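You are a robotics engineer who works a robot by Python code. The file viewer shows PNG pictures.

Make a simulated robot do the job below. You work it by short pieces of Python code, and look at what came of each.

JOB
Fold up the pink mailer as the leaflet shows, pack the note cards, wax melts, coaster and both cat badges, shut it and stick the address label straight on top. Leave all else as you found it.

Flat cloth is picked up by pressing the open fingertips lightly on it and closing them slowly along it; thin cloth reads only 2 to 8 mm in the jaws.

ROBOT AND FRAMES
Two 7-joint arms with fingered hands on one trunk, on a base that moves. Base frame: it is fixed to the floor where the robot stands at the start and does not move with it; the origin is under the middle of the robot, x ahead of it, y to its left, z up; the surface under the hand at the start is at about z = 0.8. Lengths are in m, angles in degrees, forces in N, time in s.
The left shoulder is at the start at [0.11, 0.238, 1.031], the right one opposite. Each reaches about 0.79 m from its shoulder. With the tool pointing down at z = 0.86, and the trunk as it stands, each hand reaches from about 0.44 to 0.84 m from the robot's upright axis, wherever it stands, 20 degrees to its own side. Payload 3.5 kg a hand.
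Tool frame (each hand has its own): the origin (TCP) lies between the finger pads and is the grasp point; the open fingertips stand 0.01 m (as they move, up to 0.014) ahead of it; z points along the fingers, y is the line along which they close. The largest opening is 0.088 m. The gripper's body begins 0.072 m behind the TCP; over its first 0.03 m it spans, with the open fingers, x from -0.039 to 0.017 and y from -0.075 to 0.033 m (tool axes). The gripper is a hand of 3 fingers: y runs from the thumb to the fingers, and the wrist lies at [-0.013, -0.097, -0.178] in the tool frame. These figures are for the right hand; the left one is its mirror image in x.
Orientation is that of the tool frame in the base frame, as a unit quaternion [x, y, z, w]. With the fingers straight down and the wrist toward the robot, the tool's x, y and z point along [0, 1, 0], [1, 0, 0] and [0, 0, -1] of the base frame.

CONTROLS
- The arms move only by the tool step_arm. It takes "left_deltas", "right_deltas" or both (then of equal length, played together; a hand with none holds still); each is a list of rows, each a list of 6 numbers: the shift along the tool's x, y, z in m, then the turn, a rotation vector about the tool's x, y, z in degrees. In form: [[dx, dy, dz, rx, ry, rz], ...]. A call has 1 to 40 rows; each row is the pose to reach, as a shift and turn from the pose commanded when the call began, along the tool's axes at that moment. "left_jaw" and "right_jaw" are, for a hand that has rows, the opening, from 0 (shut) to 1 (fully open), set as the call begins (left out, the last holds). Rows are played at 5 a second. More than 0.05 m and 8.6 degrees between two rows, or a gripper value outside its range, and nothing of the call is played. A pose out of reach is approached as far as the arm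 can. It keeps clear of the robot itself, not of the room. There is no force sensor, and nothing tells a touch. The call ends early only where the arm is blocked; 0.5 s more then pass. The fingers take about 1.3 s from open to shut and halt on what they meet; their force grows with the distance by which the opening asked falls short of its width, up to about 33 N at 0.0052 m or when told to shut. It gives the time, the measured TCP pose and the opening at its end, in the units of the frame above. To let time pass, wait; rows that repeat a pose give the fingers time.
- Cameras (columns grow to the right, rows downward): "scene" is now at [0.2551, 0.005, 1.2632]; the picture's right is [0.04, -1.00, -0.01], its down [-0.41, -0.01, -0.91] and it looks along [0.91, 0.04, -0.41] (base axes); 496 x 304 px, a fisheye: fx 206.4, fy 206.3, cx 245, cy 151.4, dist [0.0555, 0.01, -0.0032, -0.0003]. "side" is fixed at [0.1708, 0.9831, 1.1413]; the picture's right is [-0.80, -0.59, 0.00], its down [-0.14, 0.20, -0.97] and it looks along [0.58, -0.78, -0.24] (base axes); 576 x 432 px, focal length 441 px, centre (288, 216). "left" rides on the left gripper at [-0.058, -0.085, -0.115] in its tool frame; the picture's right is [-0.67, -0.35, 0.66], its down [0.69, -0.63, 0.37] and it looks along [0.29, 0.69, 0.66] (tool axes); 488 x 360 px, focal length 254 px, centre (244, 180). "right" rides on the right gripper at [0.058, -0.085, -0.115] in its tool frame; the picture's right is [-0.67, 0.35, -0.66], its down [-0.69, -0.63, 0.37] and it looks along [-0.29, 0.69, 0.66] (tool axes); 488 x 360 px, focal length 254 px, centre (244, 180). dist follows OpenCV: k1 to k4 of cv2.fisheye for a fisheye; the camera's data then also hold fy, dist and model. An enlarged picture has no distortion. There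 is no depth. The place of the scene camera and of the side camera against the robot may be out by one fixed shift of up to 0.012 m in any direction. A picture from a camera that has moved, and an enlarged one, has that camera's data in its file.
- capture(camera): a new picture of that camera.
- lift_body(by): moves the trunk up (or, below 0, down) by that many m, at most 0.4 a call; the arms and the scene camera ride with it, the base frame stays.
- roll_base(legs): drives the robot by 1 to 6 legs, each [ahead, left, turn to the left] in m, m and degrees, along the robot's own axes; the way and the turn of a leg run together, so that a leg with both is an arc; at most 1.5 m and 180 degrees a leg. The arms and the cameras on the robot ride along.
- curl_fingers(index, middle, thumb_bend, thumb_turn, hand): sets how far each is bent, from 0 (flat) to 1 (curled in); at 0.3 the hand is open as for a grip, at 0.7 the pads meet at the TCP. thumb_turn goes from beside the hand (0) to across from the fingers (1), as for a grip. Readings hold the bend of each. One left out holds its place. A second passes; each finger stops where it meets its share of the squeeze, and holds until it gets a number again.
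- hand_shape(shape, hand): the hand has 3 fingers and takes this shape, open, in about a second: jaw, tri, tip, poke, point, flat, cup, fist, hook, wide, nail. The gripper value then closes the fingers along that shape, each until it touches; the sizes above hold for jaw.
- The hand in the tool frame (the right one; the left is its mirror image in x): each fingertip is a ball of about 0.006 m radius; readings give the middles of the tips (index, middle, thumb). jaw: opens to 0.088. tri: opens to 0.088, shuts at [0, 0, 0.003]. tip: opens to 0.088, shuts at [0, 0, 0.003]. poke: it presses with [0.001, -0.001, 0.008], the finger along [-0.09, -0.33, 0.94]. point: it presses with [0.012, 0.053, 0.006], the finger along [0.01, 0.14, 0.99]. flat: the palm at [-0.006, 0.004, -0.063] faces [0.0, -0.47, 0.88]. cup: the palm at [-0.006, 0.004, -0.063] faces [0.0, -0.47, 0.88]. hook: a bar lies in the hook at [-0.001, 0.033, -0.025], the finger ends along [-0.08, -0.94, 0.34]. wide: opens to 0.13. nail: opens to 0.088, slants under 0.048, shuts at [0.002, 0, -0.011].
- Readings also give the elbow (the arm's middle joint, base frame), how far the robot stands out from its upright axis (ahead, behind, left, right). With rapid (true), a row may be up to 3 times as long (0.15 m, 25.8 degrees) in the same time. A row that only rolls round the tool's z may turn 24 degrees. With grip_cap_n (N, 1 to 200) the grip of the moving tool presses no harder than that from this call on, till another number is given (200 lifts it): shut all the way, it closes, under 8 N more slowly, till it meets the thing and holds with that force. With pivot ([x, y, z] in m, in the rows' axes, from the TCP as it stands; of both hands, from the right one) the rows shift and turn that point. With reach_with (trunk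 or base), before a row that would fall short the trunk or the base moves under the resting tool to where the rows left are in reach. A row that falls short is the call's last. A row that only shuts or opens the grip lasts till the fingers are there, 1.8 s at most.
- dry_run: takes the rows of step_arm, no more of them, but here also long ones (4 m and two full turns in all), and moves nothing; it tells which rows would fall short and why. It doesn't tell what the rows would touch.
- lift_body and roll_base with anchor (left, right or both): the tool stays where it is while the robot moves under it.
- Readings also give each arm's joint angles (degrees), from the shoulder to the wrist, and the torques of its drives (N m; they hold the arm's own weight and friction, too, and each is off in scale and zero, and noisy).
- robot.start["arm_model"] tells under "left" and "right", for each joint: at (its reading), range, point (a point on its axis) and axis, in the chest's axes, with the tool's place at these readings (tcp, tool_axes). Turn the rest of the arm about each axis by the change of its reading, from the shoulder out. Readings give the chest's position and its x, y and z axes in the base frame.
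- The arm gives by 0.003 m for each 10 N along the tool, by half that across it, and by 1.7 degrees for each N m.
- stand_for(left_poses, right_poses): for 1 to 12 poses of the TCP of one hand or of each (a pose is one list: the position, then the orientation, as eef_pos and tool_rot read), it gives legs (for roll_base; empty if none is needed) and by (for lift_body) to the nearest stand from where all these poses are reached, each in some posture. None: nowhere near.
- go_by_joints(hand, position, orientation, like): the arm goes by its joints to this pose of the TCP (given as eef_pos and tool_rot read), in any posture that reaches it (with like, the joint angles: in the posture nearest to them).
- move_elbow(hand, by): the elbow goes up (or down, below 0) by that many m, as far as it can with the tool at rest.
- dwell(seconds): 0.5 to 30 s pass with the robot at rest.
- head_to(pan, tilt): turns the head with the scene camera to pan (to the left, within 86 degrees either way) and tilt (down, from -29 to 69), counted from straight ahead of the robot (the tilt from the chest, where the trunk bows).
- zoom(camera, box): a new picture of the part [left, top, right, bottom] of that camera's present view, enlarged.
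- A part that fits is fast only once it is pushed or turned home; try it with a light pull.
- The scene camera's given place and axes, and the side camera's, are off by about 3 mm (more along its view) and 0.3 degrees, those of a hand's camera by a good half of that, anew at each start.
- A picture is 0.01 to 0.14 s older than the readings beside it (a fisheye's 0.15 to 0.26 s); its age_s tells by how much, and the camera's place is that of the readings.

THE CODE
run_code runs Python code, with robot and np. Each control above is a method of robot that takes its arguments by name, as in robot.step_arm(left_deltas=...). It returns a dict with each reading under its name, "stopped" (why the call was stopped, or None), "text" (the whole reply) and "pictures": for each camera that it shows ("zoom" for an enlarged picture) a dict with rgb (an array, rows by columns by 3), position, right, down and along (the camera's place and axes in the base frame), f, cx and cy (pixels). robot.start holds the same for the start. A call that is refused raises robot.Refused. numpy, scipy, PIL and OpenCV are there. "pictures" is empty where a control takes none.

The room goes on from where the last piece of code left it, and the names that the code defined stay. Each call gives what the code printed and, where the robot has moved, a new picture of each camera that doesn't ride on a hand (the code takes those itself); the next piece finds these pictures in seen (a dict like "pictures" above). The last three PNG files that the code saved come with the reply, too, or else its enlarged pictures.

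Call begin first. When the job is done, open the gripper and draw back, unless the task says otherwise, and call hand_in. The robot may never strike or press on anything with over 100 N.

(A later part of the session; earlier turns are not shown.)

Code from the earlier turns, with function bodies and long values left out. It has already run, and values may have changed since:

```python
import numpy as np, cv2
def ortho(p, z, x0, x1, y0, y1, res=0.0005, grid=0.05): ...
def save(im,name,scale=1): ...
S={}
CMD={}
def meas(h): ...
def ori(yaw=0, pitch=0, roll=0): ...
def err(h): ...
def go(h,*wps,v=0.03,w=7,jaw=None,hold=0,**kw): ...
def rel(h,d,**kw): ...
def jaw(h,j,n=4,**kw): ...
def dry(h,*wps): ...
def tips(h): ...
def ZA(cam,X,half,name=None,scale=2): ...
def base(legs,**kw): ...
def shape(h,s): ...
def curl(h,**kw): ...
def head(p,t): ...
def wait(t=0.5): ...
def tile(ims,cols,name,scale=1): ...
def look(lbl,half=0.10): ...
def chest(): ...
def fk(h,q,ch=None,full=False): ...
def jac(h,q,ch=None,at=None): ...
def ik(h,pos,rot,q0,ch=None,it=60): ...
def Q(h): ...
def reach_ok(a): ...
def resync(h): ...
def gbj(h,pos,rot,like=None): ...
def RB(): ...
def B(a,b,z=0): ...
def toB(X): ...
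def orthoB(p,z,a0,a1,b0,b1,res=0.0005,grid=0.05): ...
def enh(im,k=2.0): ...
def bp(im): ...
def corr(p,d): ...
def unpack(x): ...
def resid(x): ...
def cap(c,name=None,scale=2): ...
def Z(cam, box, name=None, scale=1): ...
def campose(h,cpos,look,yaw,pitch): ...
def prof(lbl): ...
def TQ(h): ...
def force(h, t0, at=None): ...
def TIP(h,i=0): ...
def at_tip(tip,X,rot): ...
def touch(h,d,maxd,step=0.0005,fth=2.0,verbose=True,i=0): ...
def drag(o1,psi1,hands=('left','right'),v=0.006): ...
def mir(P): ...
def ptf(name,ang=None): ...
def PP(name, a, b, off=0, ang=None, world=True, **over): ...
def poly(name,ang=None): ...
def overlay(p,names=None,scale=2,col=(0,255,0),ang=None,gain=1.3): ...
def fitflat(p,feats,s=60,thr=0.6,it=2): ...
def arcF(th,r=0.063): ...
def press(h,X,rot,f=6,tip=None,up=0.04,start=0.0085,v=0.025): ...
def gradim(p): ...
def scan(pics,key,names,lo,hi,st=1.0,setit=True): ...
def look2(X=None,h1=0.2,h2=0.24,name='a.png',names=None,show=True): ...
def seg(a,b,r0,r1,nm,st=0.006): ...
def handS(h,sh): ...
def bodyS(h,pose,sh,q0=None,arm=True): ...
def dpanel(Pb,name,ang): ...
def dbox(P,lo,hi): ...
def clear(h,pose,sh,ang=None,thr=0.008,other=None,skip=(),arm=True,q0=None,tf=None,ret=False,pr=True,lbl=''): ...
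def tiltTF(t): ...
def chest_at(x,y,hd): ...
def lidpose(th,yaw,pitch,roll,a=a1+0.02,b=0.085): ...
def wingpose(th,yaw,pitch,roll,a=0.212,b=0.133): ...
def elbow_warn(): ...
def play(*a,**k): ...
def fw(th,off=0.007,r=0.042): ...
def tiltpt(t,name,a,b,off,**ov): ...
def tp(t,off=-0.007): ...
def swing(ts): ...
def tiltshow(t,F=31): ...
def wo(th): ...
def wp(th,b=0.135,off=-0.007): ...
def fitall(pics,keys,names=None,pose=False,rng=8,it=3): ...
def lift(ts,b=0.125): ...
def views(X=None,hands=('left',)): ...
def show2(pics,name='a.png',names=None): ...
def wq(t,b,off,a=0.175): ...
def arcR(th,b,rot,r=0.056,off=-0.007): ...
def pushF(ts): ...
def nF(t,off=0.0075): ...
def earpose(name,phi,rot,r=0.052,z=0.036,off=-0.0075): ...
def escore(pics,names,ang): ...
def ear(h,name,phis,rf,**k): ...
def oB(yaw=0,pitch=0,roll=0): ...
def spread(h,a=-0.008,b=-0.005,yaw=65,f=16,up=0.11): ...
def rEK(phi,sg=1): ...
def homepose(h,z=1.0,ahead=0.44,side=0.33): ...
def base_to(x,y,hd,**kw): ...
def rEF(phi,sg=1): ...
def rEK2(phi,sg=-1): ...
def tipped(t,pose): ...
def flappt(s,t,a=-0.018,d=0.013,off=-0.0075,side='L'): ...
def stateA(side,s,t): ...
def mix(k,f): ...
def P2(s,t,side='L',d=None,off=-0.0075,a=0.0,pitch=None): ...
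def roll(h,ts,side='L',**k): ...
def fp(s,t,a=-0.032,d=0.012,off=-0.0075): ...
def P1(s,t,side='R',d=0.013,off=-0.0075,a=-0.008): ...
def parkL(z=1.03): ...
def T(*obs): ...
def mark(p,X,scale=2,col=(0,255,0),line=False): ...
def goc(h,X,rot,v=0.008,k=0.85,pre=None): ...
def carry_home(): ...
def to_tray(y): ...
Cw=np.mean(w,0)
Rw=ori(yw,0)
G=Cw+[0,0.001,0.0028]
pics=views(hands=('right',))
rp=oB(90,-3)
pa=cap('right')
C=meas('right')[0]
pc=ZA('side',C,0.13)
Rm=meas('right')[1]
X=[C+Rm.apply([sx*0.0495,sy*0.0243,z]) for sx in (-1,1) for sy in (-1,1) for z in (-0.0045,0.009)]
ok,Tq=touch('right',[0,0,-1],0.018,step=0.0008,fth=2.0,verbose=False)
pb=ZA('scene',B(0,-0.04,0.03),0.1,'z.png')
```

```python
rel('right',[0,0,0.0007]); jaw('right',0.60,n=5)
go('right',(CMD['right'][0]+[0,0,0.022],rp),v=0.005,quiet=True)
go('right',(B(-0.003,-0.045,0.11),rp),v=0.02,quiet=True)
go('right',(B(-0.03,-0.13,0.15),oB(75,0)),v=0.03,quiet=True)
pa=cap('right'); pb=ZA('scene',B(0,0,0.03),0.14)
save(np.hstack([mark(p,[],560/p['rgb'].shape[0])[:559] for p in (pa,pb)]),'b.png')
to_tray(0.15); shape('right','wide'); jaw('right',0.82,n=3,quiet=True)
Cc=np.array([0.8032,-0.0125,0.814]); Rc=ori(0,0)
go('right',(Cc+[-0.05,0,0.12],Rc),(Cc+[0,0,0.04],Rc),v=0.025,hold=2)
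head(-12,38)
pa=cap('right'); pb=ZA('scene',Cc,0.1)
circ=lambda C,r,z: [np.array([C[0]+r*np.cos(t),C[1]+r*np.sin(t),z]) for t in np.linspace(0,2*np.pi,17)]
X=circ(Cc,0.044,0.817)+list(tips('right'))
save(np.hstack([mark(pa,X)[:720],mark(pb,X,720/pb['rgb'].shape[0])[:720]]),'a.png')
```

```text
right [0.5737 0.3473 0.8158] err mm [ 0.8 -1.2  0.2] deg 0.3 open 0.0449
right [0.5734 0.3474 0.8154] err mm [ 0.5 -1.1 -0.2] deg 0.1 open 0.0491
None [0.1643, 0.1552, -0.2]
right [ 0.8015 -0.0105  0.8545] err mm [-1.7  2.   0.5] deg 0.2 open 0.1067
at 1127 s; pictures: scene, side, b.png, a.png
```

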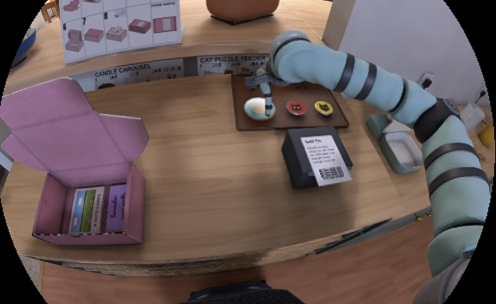

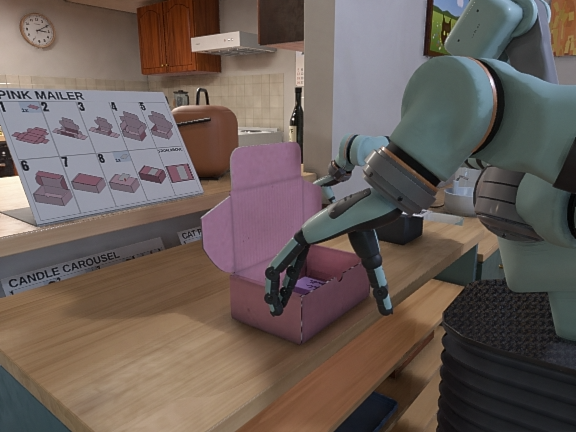

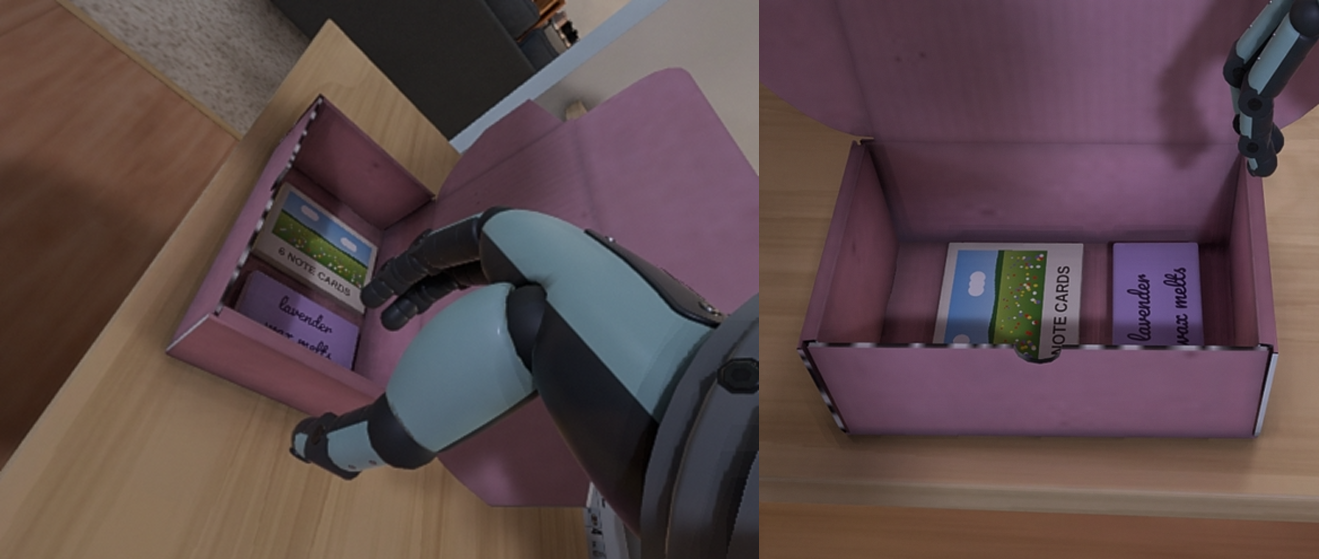

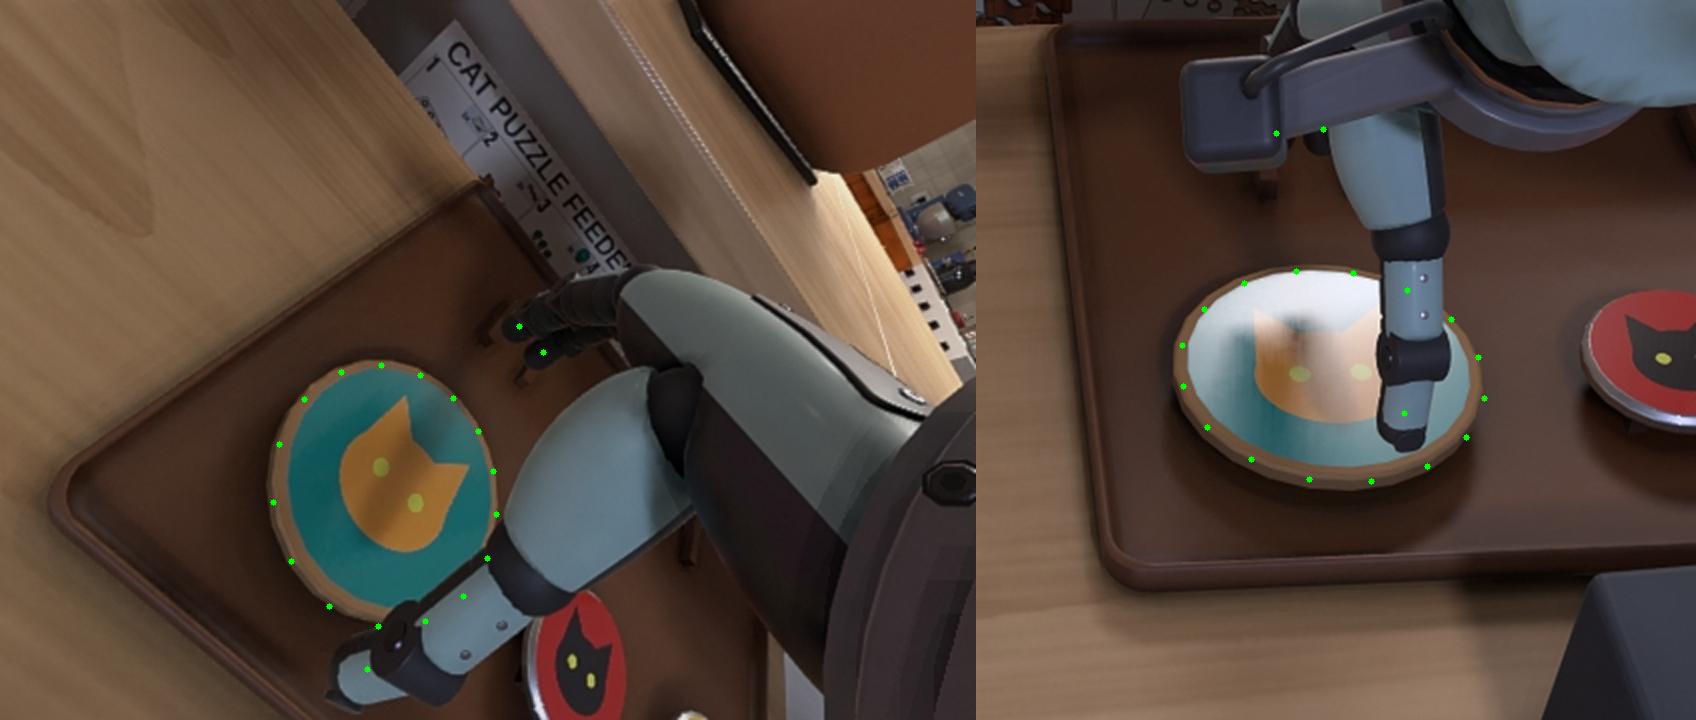

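```python
G=np.array([0.8038,-0.0100,0.8155])
goc('right',G+[0,0,0.012],Rc); goc('right',G,Rc,v=0.004)
jaw('right',0.74,n=4,quiet=True); print(np.round(tips('right'),4))
jaw('right',0.4,n=8,grip_cap_n=7); print(np.round(tips('right'),4))
go('right',(CMD['right'][0]+[0,0,0.025],Rc),v=0.005,hold=2)
pa=cap('right'); pb=ZA('scene',Cc+[0,0,0.02],0.1)
X=list(tips('right'))
save(np.hstack([mark(pa,X)[:720],mark(pb,X,720/pb['rgb'].shape[0])[:720]]),'a.png')
```

```text
right off mm [ 0.1 -1.  -0.4] cmd-X [ 1.6 -1.7 -0.5]
right off mm [ 0.3 -0.2  1. ] cmd-X [ 2.2 -1.1 -0. ]
[[ 0.8581 -0.0046  0.8167]
 [ 0.8579 -0.0186  0.8154]
 [ 0.7492 -0.0102  0.8171]]
right [ 0.8043 -0.0096  0.8164] err mm [-1.7  1.5  0.9] deg 0.5 open 0.0798
[[ 0.8521 -0.0045  0.8128]
 [ 0.8513 -0.0176  0.8141]
 [ 0.7535 -0.0098  0.815 ]]
right [ 0.8045 -0.0113  0.8412] err mm [-1.5 -0.2  0.7] deg 0.4 open 0.0798
at 1136 s; pictures: scene, side, a.png
```

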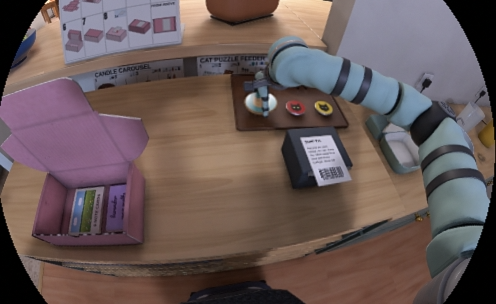

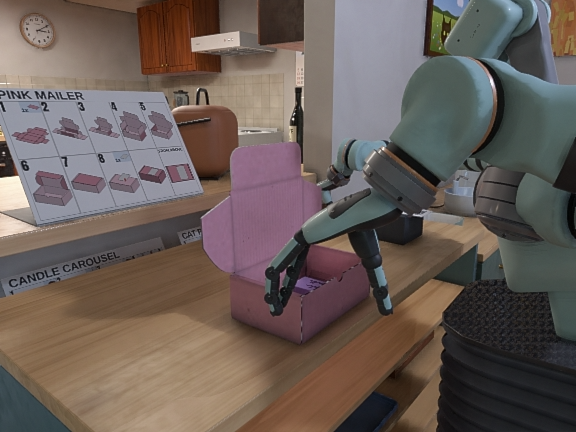

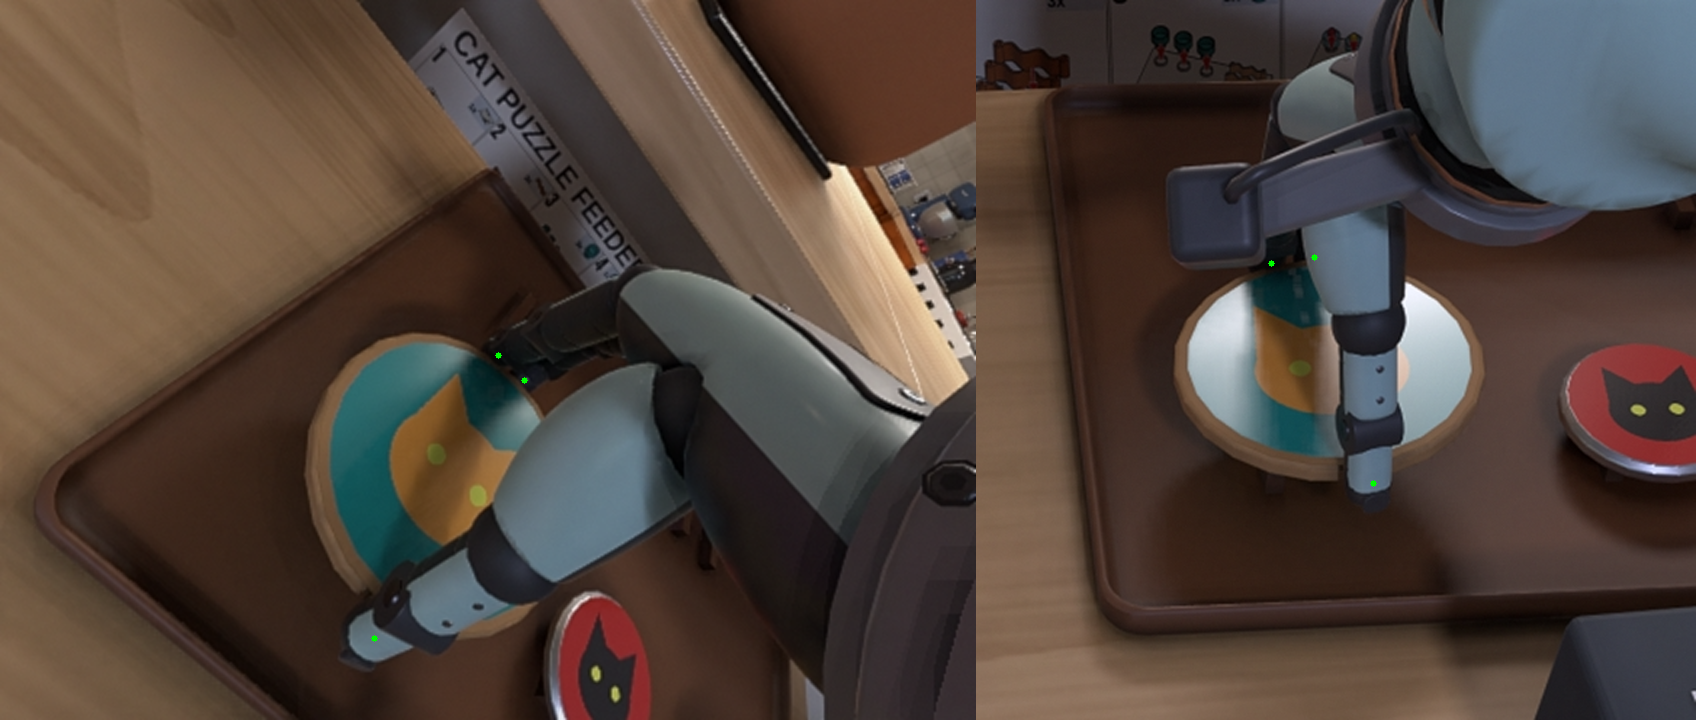

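```python
carry_home()
base_to(0.02,0.35,0); head(0,42)
pics=views(hands=('right',))
fitall(pics,['F','K'],names=['F','K','SR','SL','lid','wL','wR','tuck'],pose=True,rng=2)
pb=ZA('scene',B(0,0,0.02),0.13)
save(orthoB(pb,0.012) if False else ortho(pb,0.8125,0.49,0.65,0.28,0.52,0.0003,0.02),'b.png')
rp=oB(90,0)
go('right',(B(-0.03,-0.13,0.14),oB(75,0)),(B(-0.003,0.02,0.12),rp),v=0.025,w=6,hold=2)
goc('right',B(0.004,0.029,0.09),rp,v=0.012)
pa=cap('right'); C=meas('right')[0]; pb=ZA('scene',C,0.13); pc=ZA('side',C,0.13)
X=circ(C,0.045,C[2]+0.001)
save(np.hstack([mark(p,X,560/p['rgb'].shape[0])[:559] for p in (pc,pb)]),'a.png')
```

```text
0.0857 [0.4521, -0.3279, 1.071]
None [0.0208, 0.3552, -0.2]
{'F': 89.4, 'K': 87.4} [0.5705 0.3982 0.8   ] -0.96 score 0.430
right [0.5707 0.4179 0.9167] err mm [ 2.9 -0.3 -3.3] deg 0.1 open 0.0809
right off mm [0.1 1.  1.2] cmd-X [-1.6  0.8  2.1]
at 1147 s; pictures: scene, side, b.png, a.png
```

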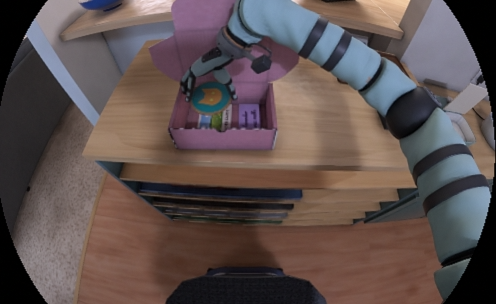

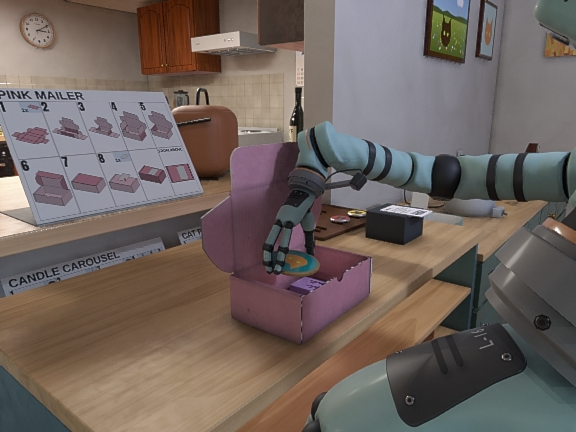

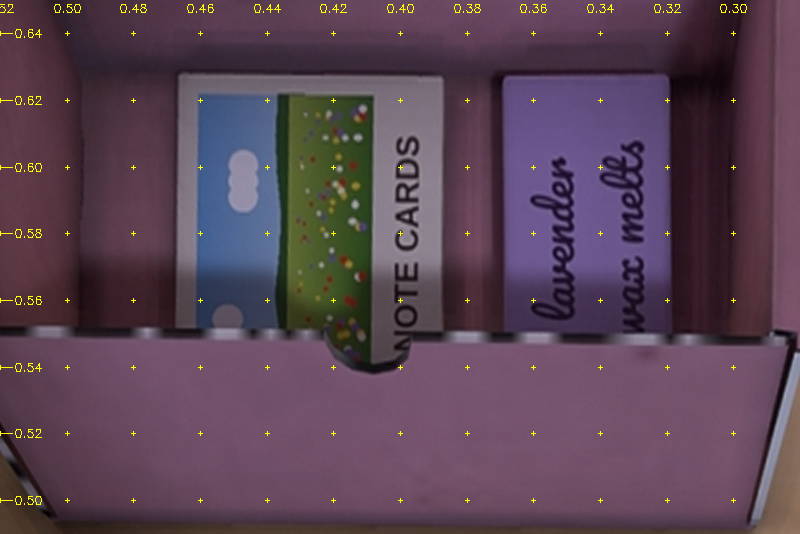

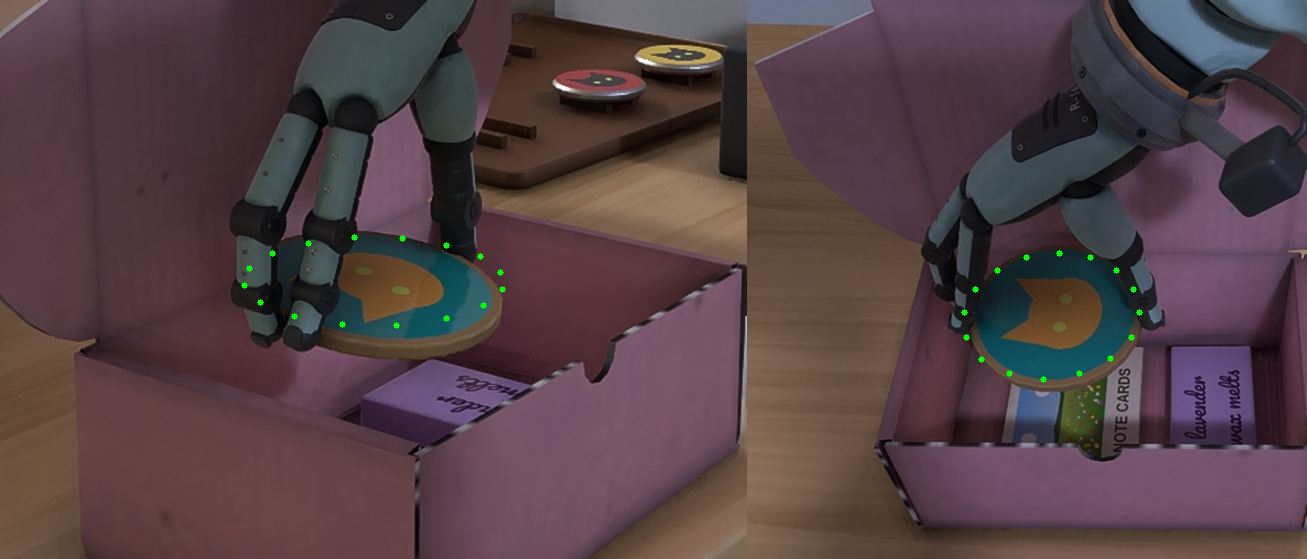

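```python
rp=oB(90,0,0)
goc('right',B(0.004,0.029,0.03),rp,v=0.01)
ok,Tq=touch('right',[0,0,-1],0.016,step=0.0008,fth=2.5,verbose=False); print(ok,np.round(toB(meas('right')[0])*1000,1),[np.round(toB(t)*1000) for t in tips('right')])
pb=ZA('scene',B(0,0.02,0.03),0.1)
rel('right',[0,0,0.0005]); jaw('right',0.735,n=6)
pc=ZA('scene',B(0,0.02,0.03),0.1)
save(np.hstack([mark(p,[],700/p['rgb'].shape[0])[:699] for p in (pb,pc)]),'a.png')
```

```text
right off mm [ 1.3 -0.3 -0.1] cmd-X [-0.3  1.2  1.6]
True [ 5.9 29.7 18.8] [array([ 1., 79., 16.]), array([15., 78., 16.]), array([  6., -20.,  18.])]
right [0.5769 0.4278 0.8187] err mm [ 2.2 -0.5  1. ] deg 0.2 open 0.0843
right [0.5761 0.4279 0.8188] err mm [ 1.4 -0.4  1.1] deg 0.3 open 0.0938
at 1162 s; pictures: scene, side, a.png
```

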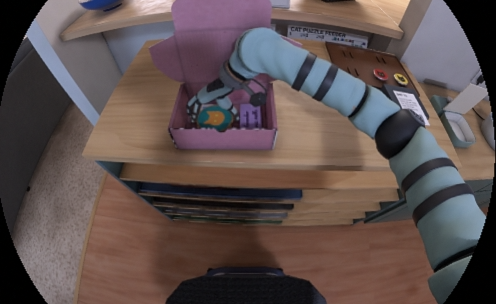

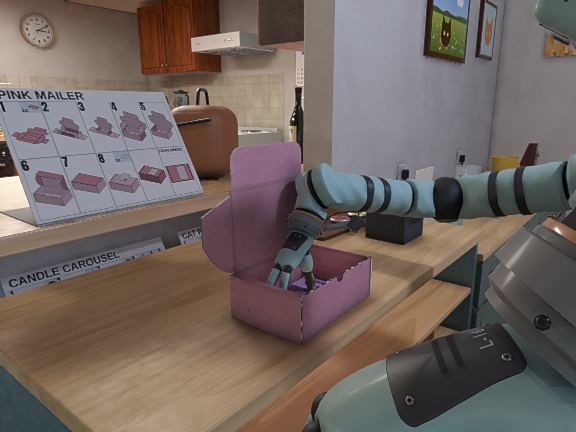

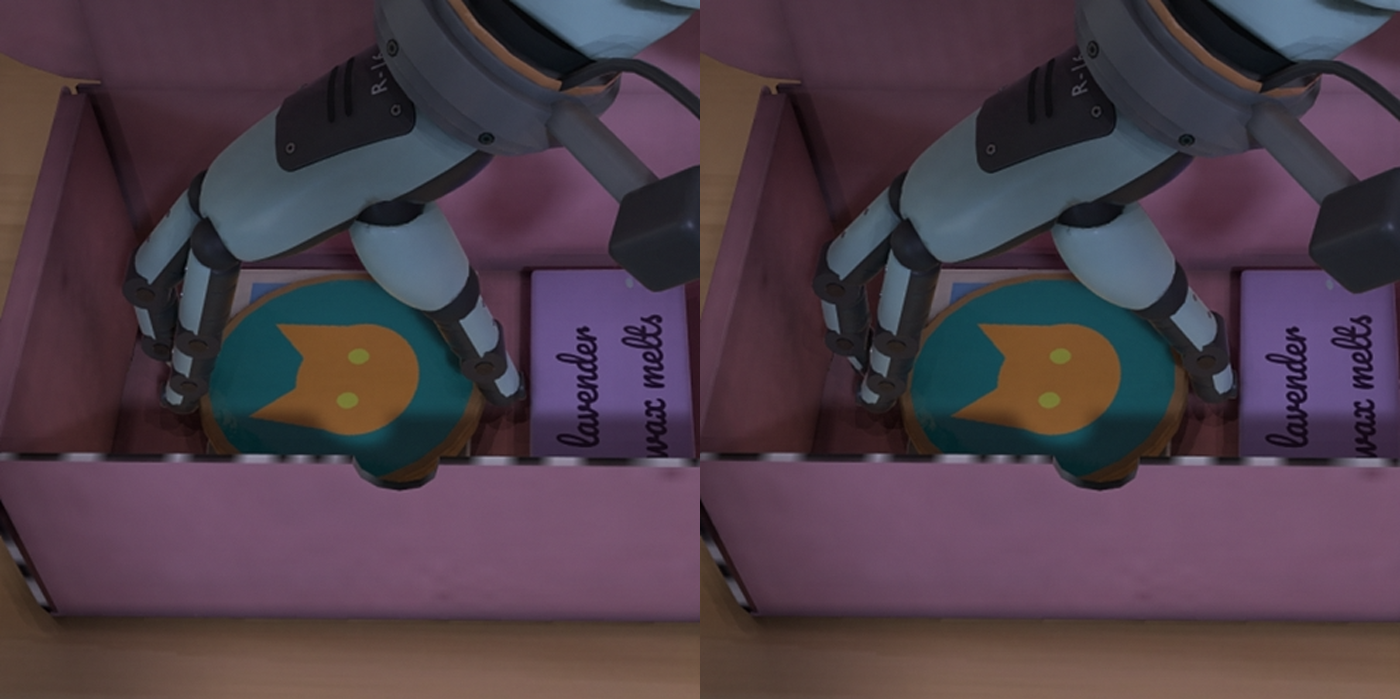

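```python
go('right',(CMD['right'][0]+[0,0,0.02],rp),v=0.005,quiet=True)
go('right',(B(-0.005,0.02,0.11),rp),v=0.02,quiet=True)
go('right',(B(-0.03,-0.13,0.15),oB(75,0)),v=0.03,quiet=True)
pa=cap('right'); pb=ZA('scene',B(0,0,0.03),0.14)
save(np.hstack([mark(p,[],560/p['rgb'].shape[0])[:559] for p in (pa,pb)]),'b.png')
to_tray(0.10); shape('right','jaw'); jaw('right',0.88,n=3,quiet=True)
Cr=np.array([0.7945,-0.1160,0.8145]); Rc=ori(0,0)
go('right',(Cr+[-0.03,0,0.13],Rc),(Cr+[0,0,0.04],Rc),v=0.025,hold=2)
head(-18,38)
pa=cap('right'); pb=ZA('scene',Cr,0.08)
X=circ(Cr,0.028,0.8155)+list(tips('right'))
save(np.hstack([mark(pa,X)[:720],mark(pb,X,720/pb['rgb'].shape[0])[:720]]),'a.png')
clear('right',(Cr+[0,0,0.002],Rc),0.88,thr=0.03,skip=('tray',))
```

```text
None [0.167, 0.0973, -0.0]
right [ 0.7947 -0.1159  0.8534] err mm [ 0.2  0.1 -1.1] deg 0.3 open 0.0772
 right  {'table': ('mtip', 7), 'tray': ('m3', -25)}
at 1177 s; pictures: scene, side, b.png, a.png
```

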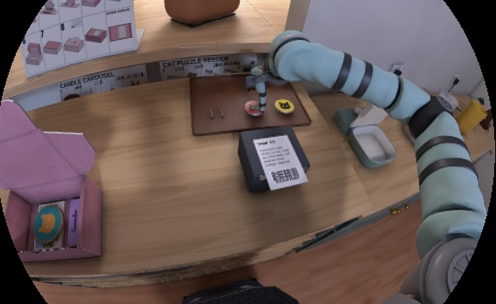

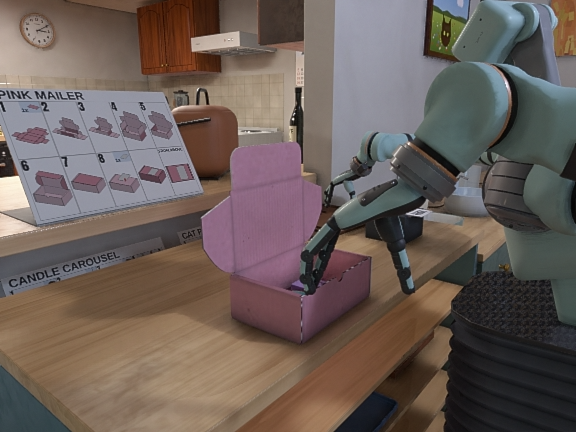

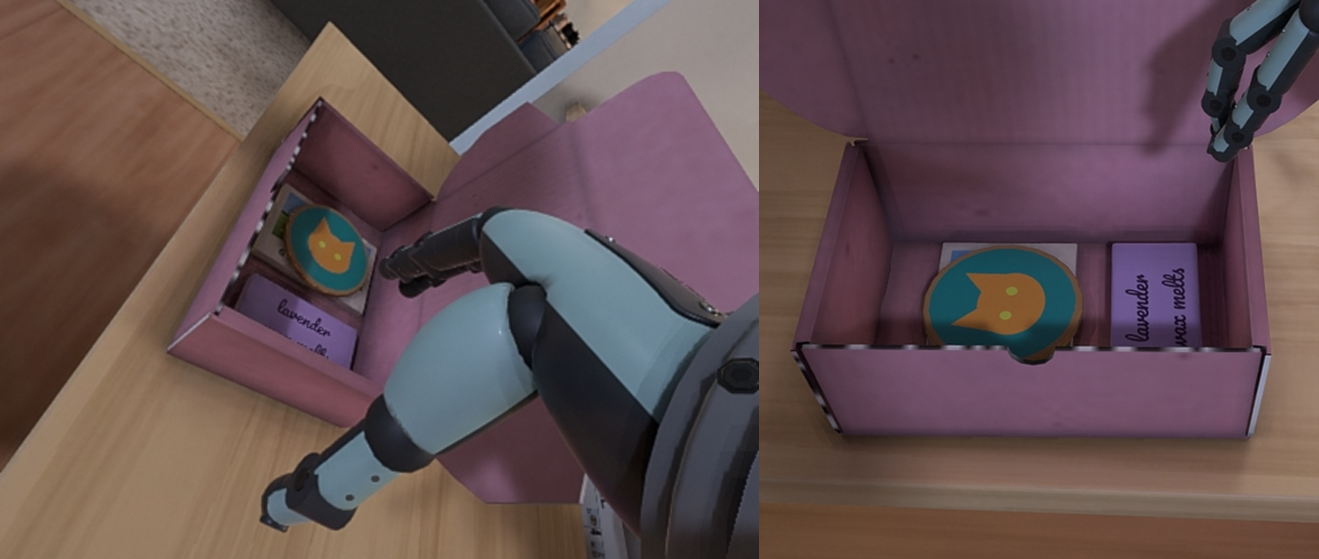

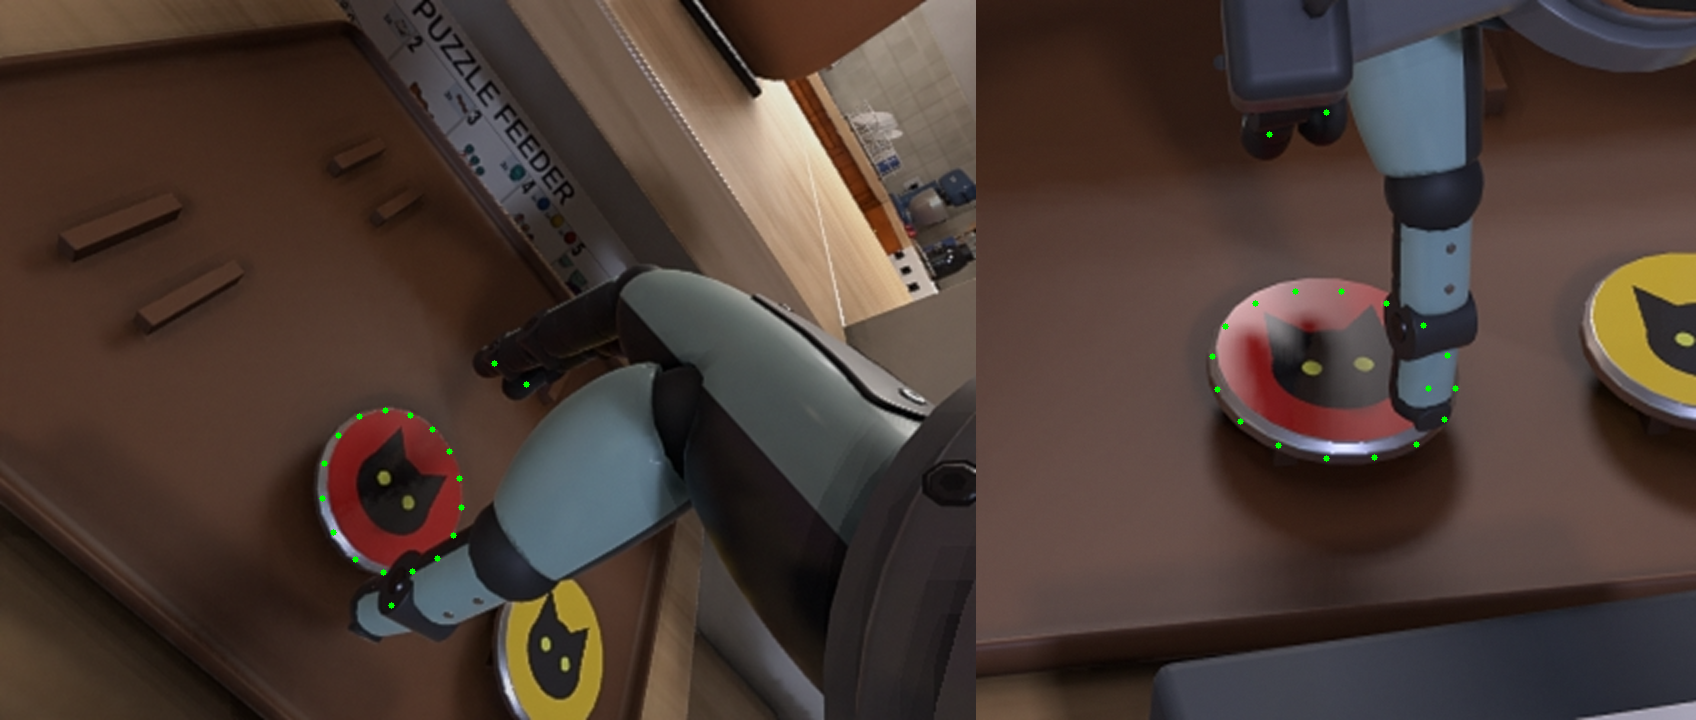

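```python
def pick_badge(C):
    G=C+[0.0003,0.0013,0.0015]
    goc('right',G+[0,0,0.012],Rc); goc('right',G,Rc,v=0.004)
    jaw('right',0.72,n=4,quiet=True); print(np.round(tips('right'),4))
    jaw('right',0.3,n=8,grip_cap_n=6); print(np.round(tips('right'),4))
    go('right',(CMD['right'][0]+[0,0,0.025],Rc),v=0.005,hold=2)
    pa=cap('right'); pb=ZA('scene',C+[0,0,0.02],0.08)
    X=list(tips('right'))
    save(np.hstack([mark(pa,X)[:720],mark(pb,X,720/pb['rgb'].shape[0])[:720]]),'a.png')
pick_badge(Cr)
```

```text
right off mm [ 0.2 -0.6  0.4] cmd-X [ 1.1 -1.6 -0.8]
right off mm [-0.2  0.   0.7] cmd-X [ 0.8 -0.9 -1. ]
[[ 0.8309 -0.1094  0.8142]
 [ 0.8331 -0.1238  0.8139]
 [ 0.7567 -0.1147  0.8138]]
right [ 0.7947 -0.1147  0.8169] err mm [-0.9  0.9  1.9] deg 0.3 open 0.0534
[[ 0.8249 -0.1099  0.8135]
 [ 0.8257 -0.1239  0.8128]
 [ 0.7601 -0.114   0.8143]]
right [ 0.7935 -0.1124  0.8409] err mm [-2.1  3.2  0.9] deg 0.3 open 0.0534
at 1185 s; pictures: scene, side, a.png
```

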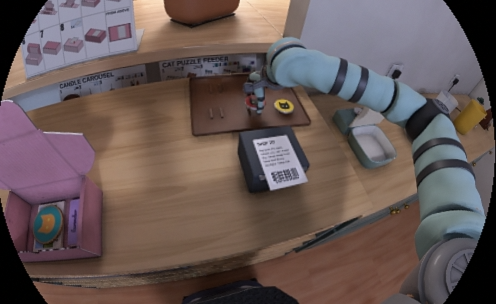

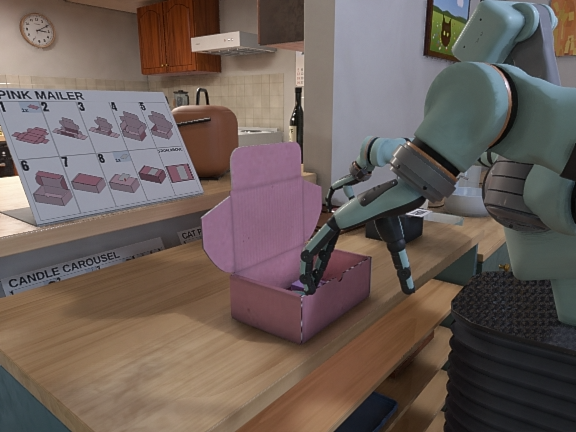

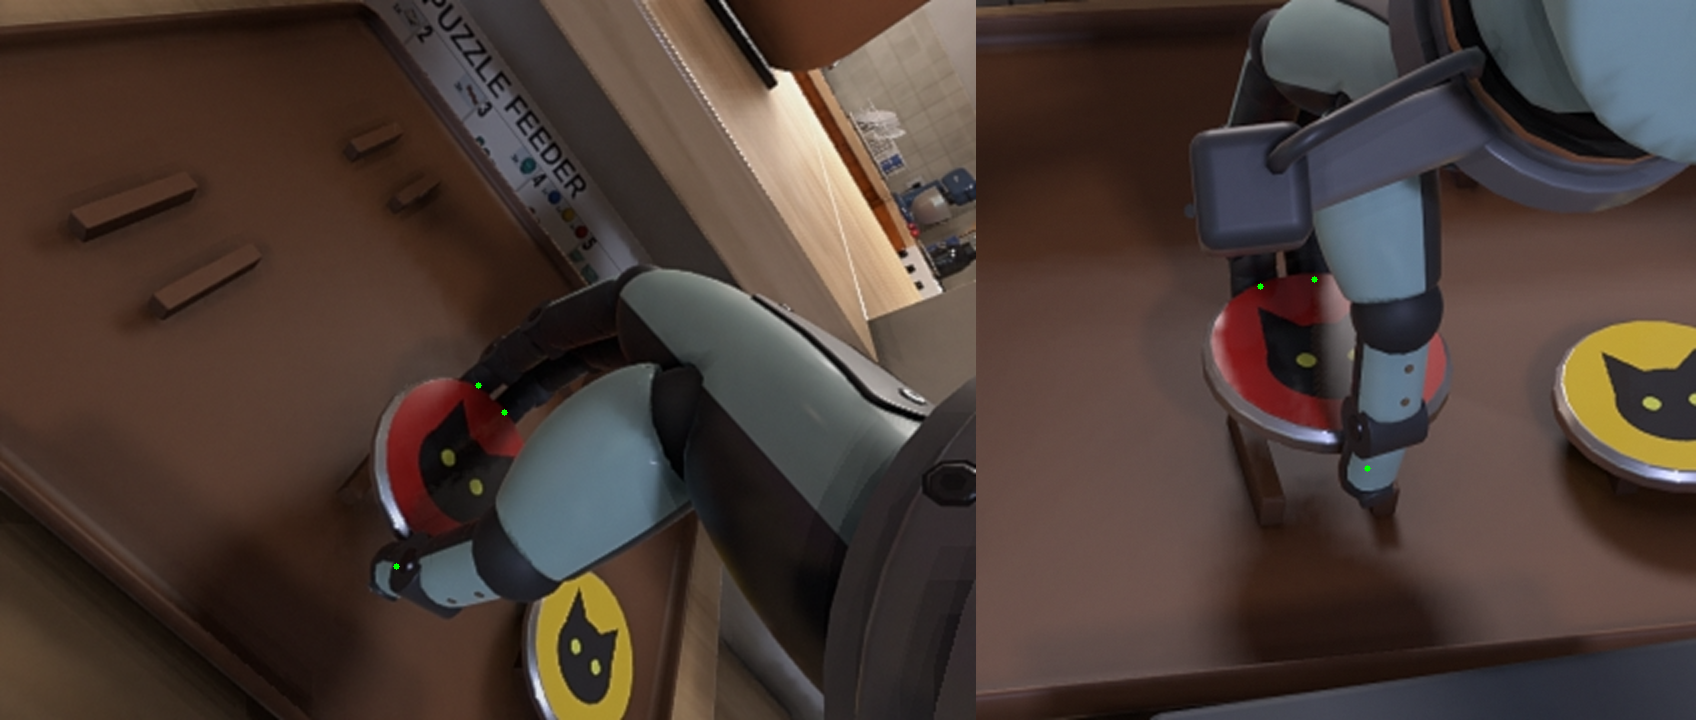

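```python
def place_badge(a,b,yaw,jw=0.76):
    carry_home()
    base_to(0.02,0.35,0); head(0,42)
    pics=views(hands=('right',))
    fitall(pics,['F','K'],names=['F','K','SR','SL','lid','wL','wR','tuck'],pose=True,rng=2)
    rp=oB(yaw,0); print('held',S['right_opening'])
    assert S['right_opening']>0.045
    clear('right',(B(a,b,0.026),rp),jw,thr=0.02)
    go('right',(B(-0.03,-0.13,0.14),oB(65,0)),(B(a-0.005,b,0.12),rp),v=0.025,w=6,hold=2,quiet=True)
    goc('right',B(a,b,0.038),rp,v=0.012)
    ok,Tq=touch('right',[0,0,-1],0.018,step=0.0008,fth=2.0,verbose=False); print(ok,np.round(toB(meas('right')[0])*1000,1),[np.round(toB(t)*1000) for t in tips('right')])
    pb=ZA('scene',B(0,b,0.03),0.1)
    assert ok
    rel('right',[0,0,0.001]); jaw('right',jw,n=6)
    go('right',(CMD['right'][0]+[0,0,0.02],rp),v=0.005,quiet=True)
    go('right',(B(-0.005,b,0.11),rp),v=0.02,quiet=True)
    go('right',(B(-0.03,-0.14,0.15),oB(75,0)),v=0.03,quiet=True)
    pa=cap('right'); pc=ZA('scene',B(0,0,0.03),0.14)
    save(np.hstack([mark(p,[],520/p['rgb'].shape[0])[:519] for p in (pb,pa,pc)]),'a.png')
place_badge(0.004,0.03,75)
```

```text
0.0535 [0.4541, -0.388, 1.0737]
None [0.0222, 0.3493, -0.1]
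{'F': 89.0, 'K': 87.4} [0.5705 0.3982 0.8   ] -0.96 score 0.430
held 0.0535
 right  {'floor': ('mtip', 14), 'table': ('mtip', 17)}
right off mm [-0.5  0.2 -1.1] cmd-X [-0.3 -0.6  0. ]
True [ 3.5 29.2 28.2] [array([ 6., 59., 25.]), array([20., 56., 25.]), array([-6., -4., 26.])]
right [0.5756 0.4282 0.8273] err mm [ 0.9  0.7 -0.5] deg 0.3 open 0.0534
right [0.5758 0.4282 0.8274] err mm [ 1.1  0.7 -0.4] deg 0.1 open 0.067
at 1212 s; pictures: scene, side, a.png
```

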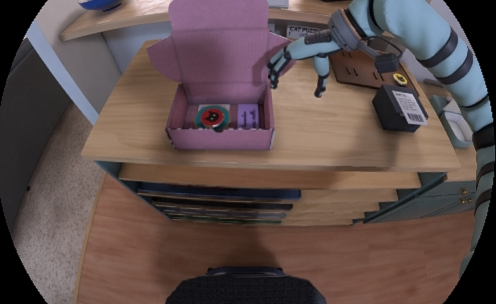

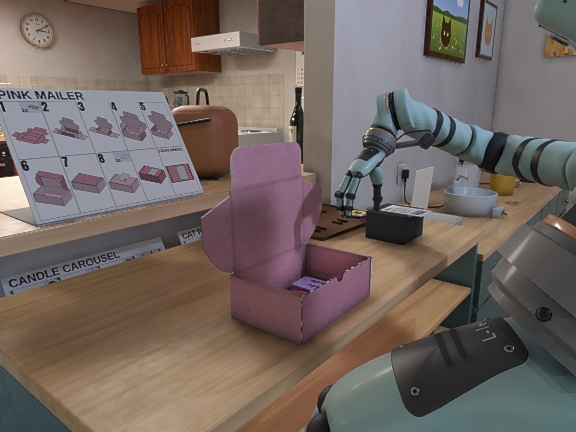

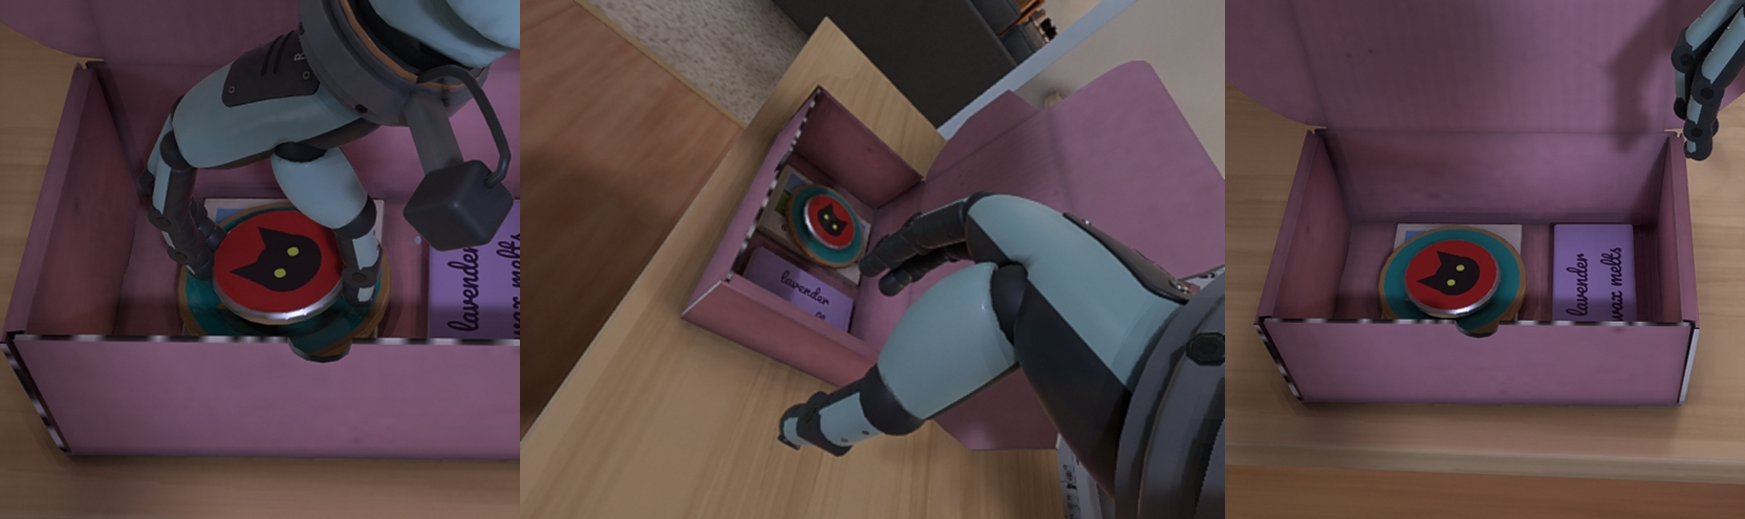

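```python
to_tray(0.03); jaw('right',0.88,n=3,quiet=True)
Cy=np.array([0.786,-0.2053,0.8145])
go('right',(Cy+[-0.03,0,0.13],Rc),(Cy+[0,0,0.04],Rc),v=0.025,hold=2)
head(-20,38)
pa=cap('right'); pb=ZA('scene',Cy,0.08)
X=circ(Cy,0.028,0.8155)+list(tips('right'))
save(np.hstack([mark(pa,X)[:720],mark(pb,X,720/pb['rgb'].shape[0])[:720]]),'a.png')
for yw in (45,60,75):
    clear('right',(B(0.008,-0.047,0.026),oB(yw,0)),0.74,thr=0.02)
```

```text
None [0.1691, 0.0325, 0.3]
right [ 0.7864 -0.2016  0.855 ] err mm [0.4 3.7 0.5] deg 0.2 open 0.0767
 right  {'floor': ('mtip', 14), 'K': ('m1', 15), 'IR': ('t2', 20), 'table': ('mtip', 17)}
 right  {'floor': ('mtip', 14), 'eFR': ('t2', 16), 'SR': ('t2', 20), 'pR': ('t1', 16), 'IR': ('t2', 13), 'table': ('mtip', 17)}
 right  {'floor': ('mtip', 14), 'eFR': ('t2', 12), 'eKR': ('t2', 14), 'SR': ('t2', 16), 'pR': ('t1', 12), 'IR': ('t2', 9), 'table': ('mtip', 17)}
at 1222 s; pictures: scene, side, a.png
```

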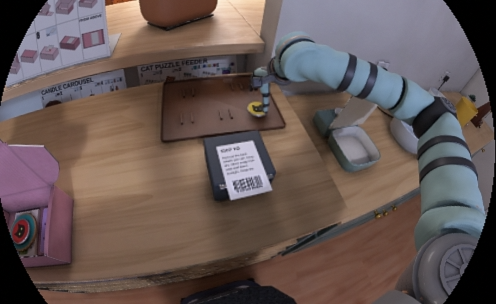

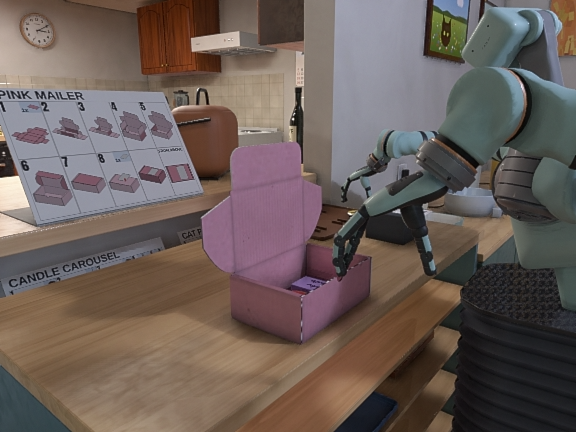

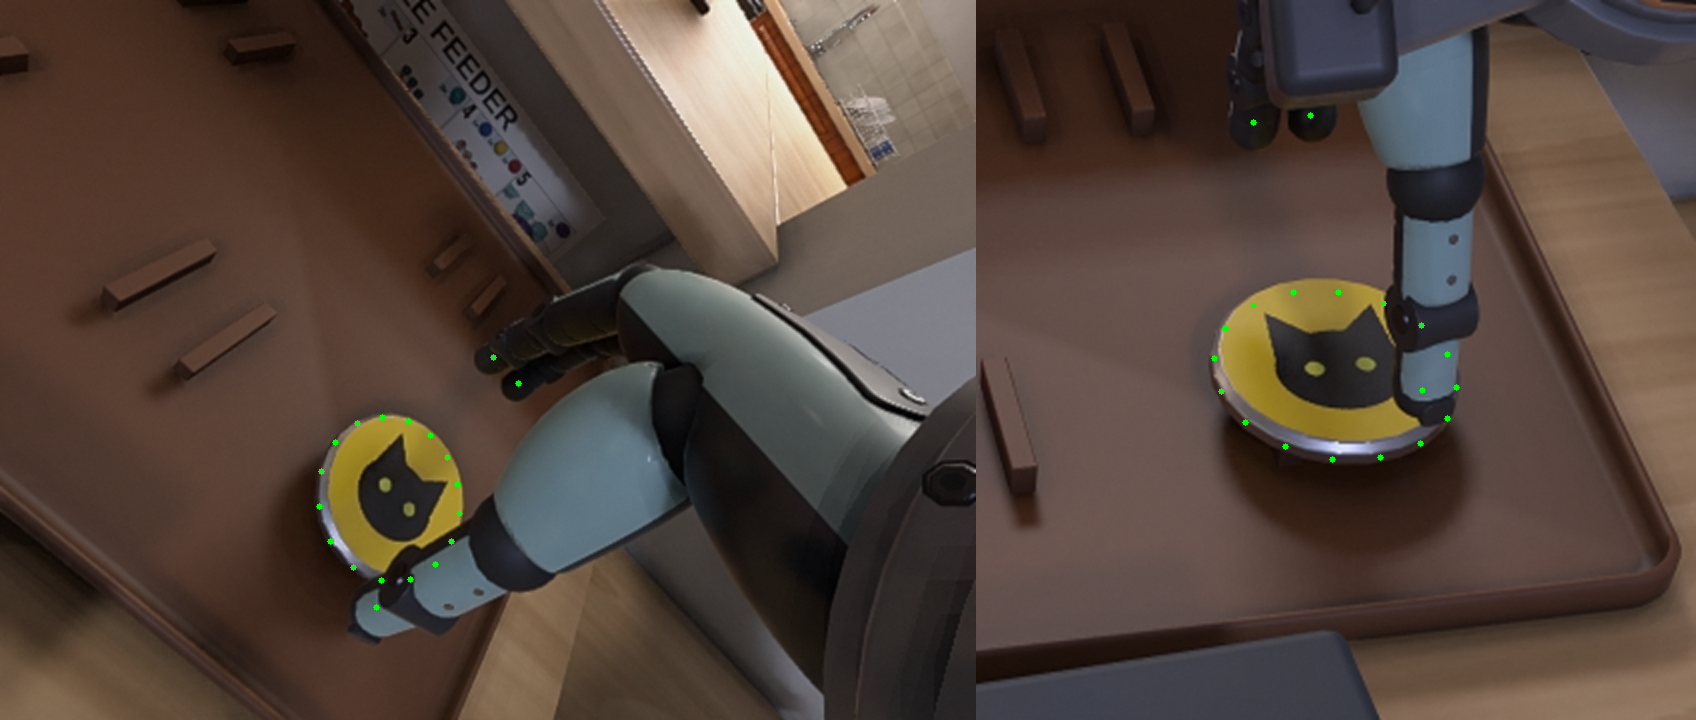

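```python
pick_badge(Cy+[0.0005,0.0003,0.0003])
```

```text
right off mm [ 0.  -0.8 -1.3] cmd-X [ 0.  -2.4 -1.3]
right off mm [-0.2 -0.8 -0.3] cmd-X [ 0.  -1.4 -0. ]
[[ 0.8242 -0.1994  0.8122]
 [ 0.8232 -0.2128  0.8128]
 [ 0.7491 -0.2058  0.813 ]]
right [ 0.7866 -0.2045  0.8161] err mm [-0.2  0.6 -0.2] deg 0.2 open 0.0545
[[ 0.8171 -0.1995  0.8125]
 [ 0.8175 -0.2133  0.8136]
 [ 0.7525 -0.205   0.8129]]
right [ 0.7873 -0.204   0.8417] err mm [0.5 1.1 0.4] deg 0.2 open 0.0545
at 1230 s; pictures: scene, side, a.png
```

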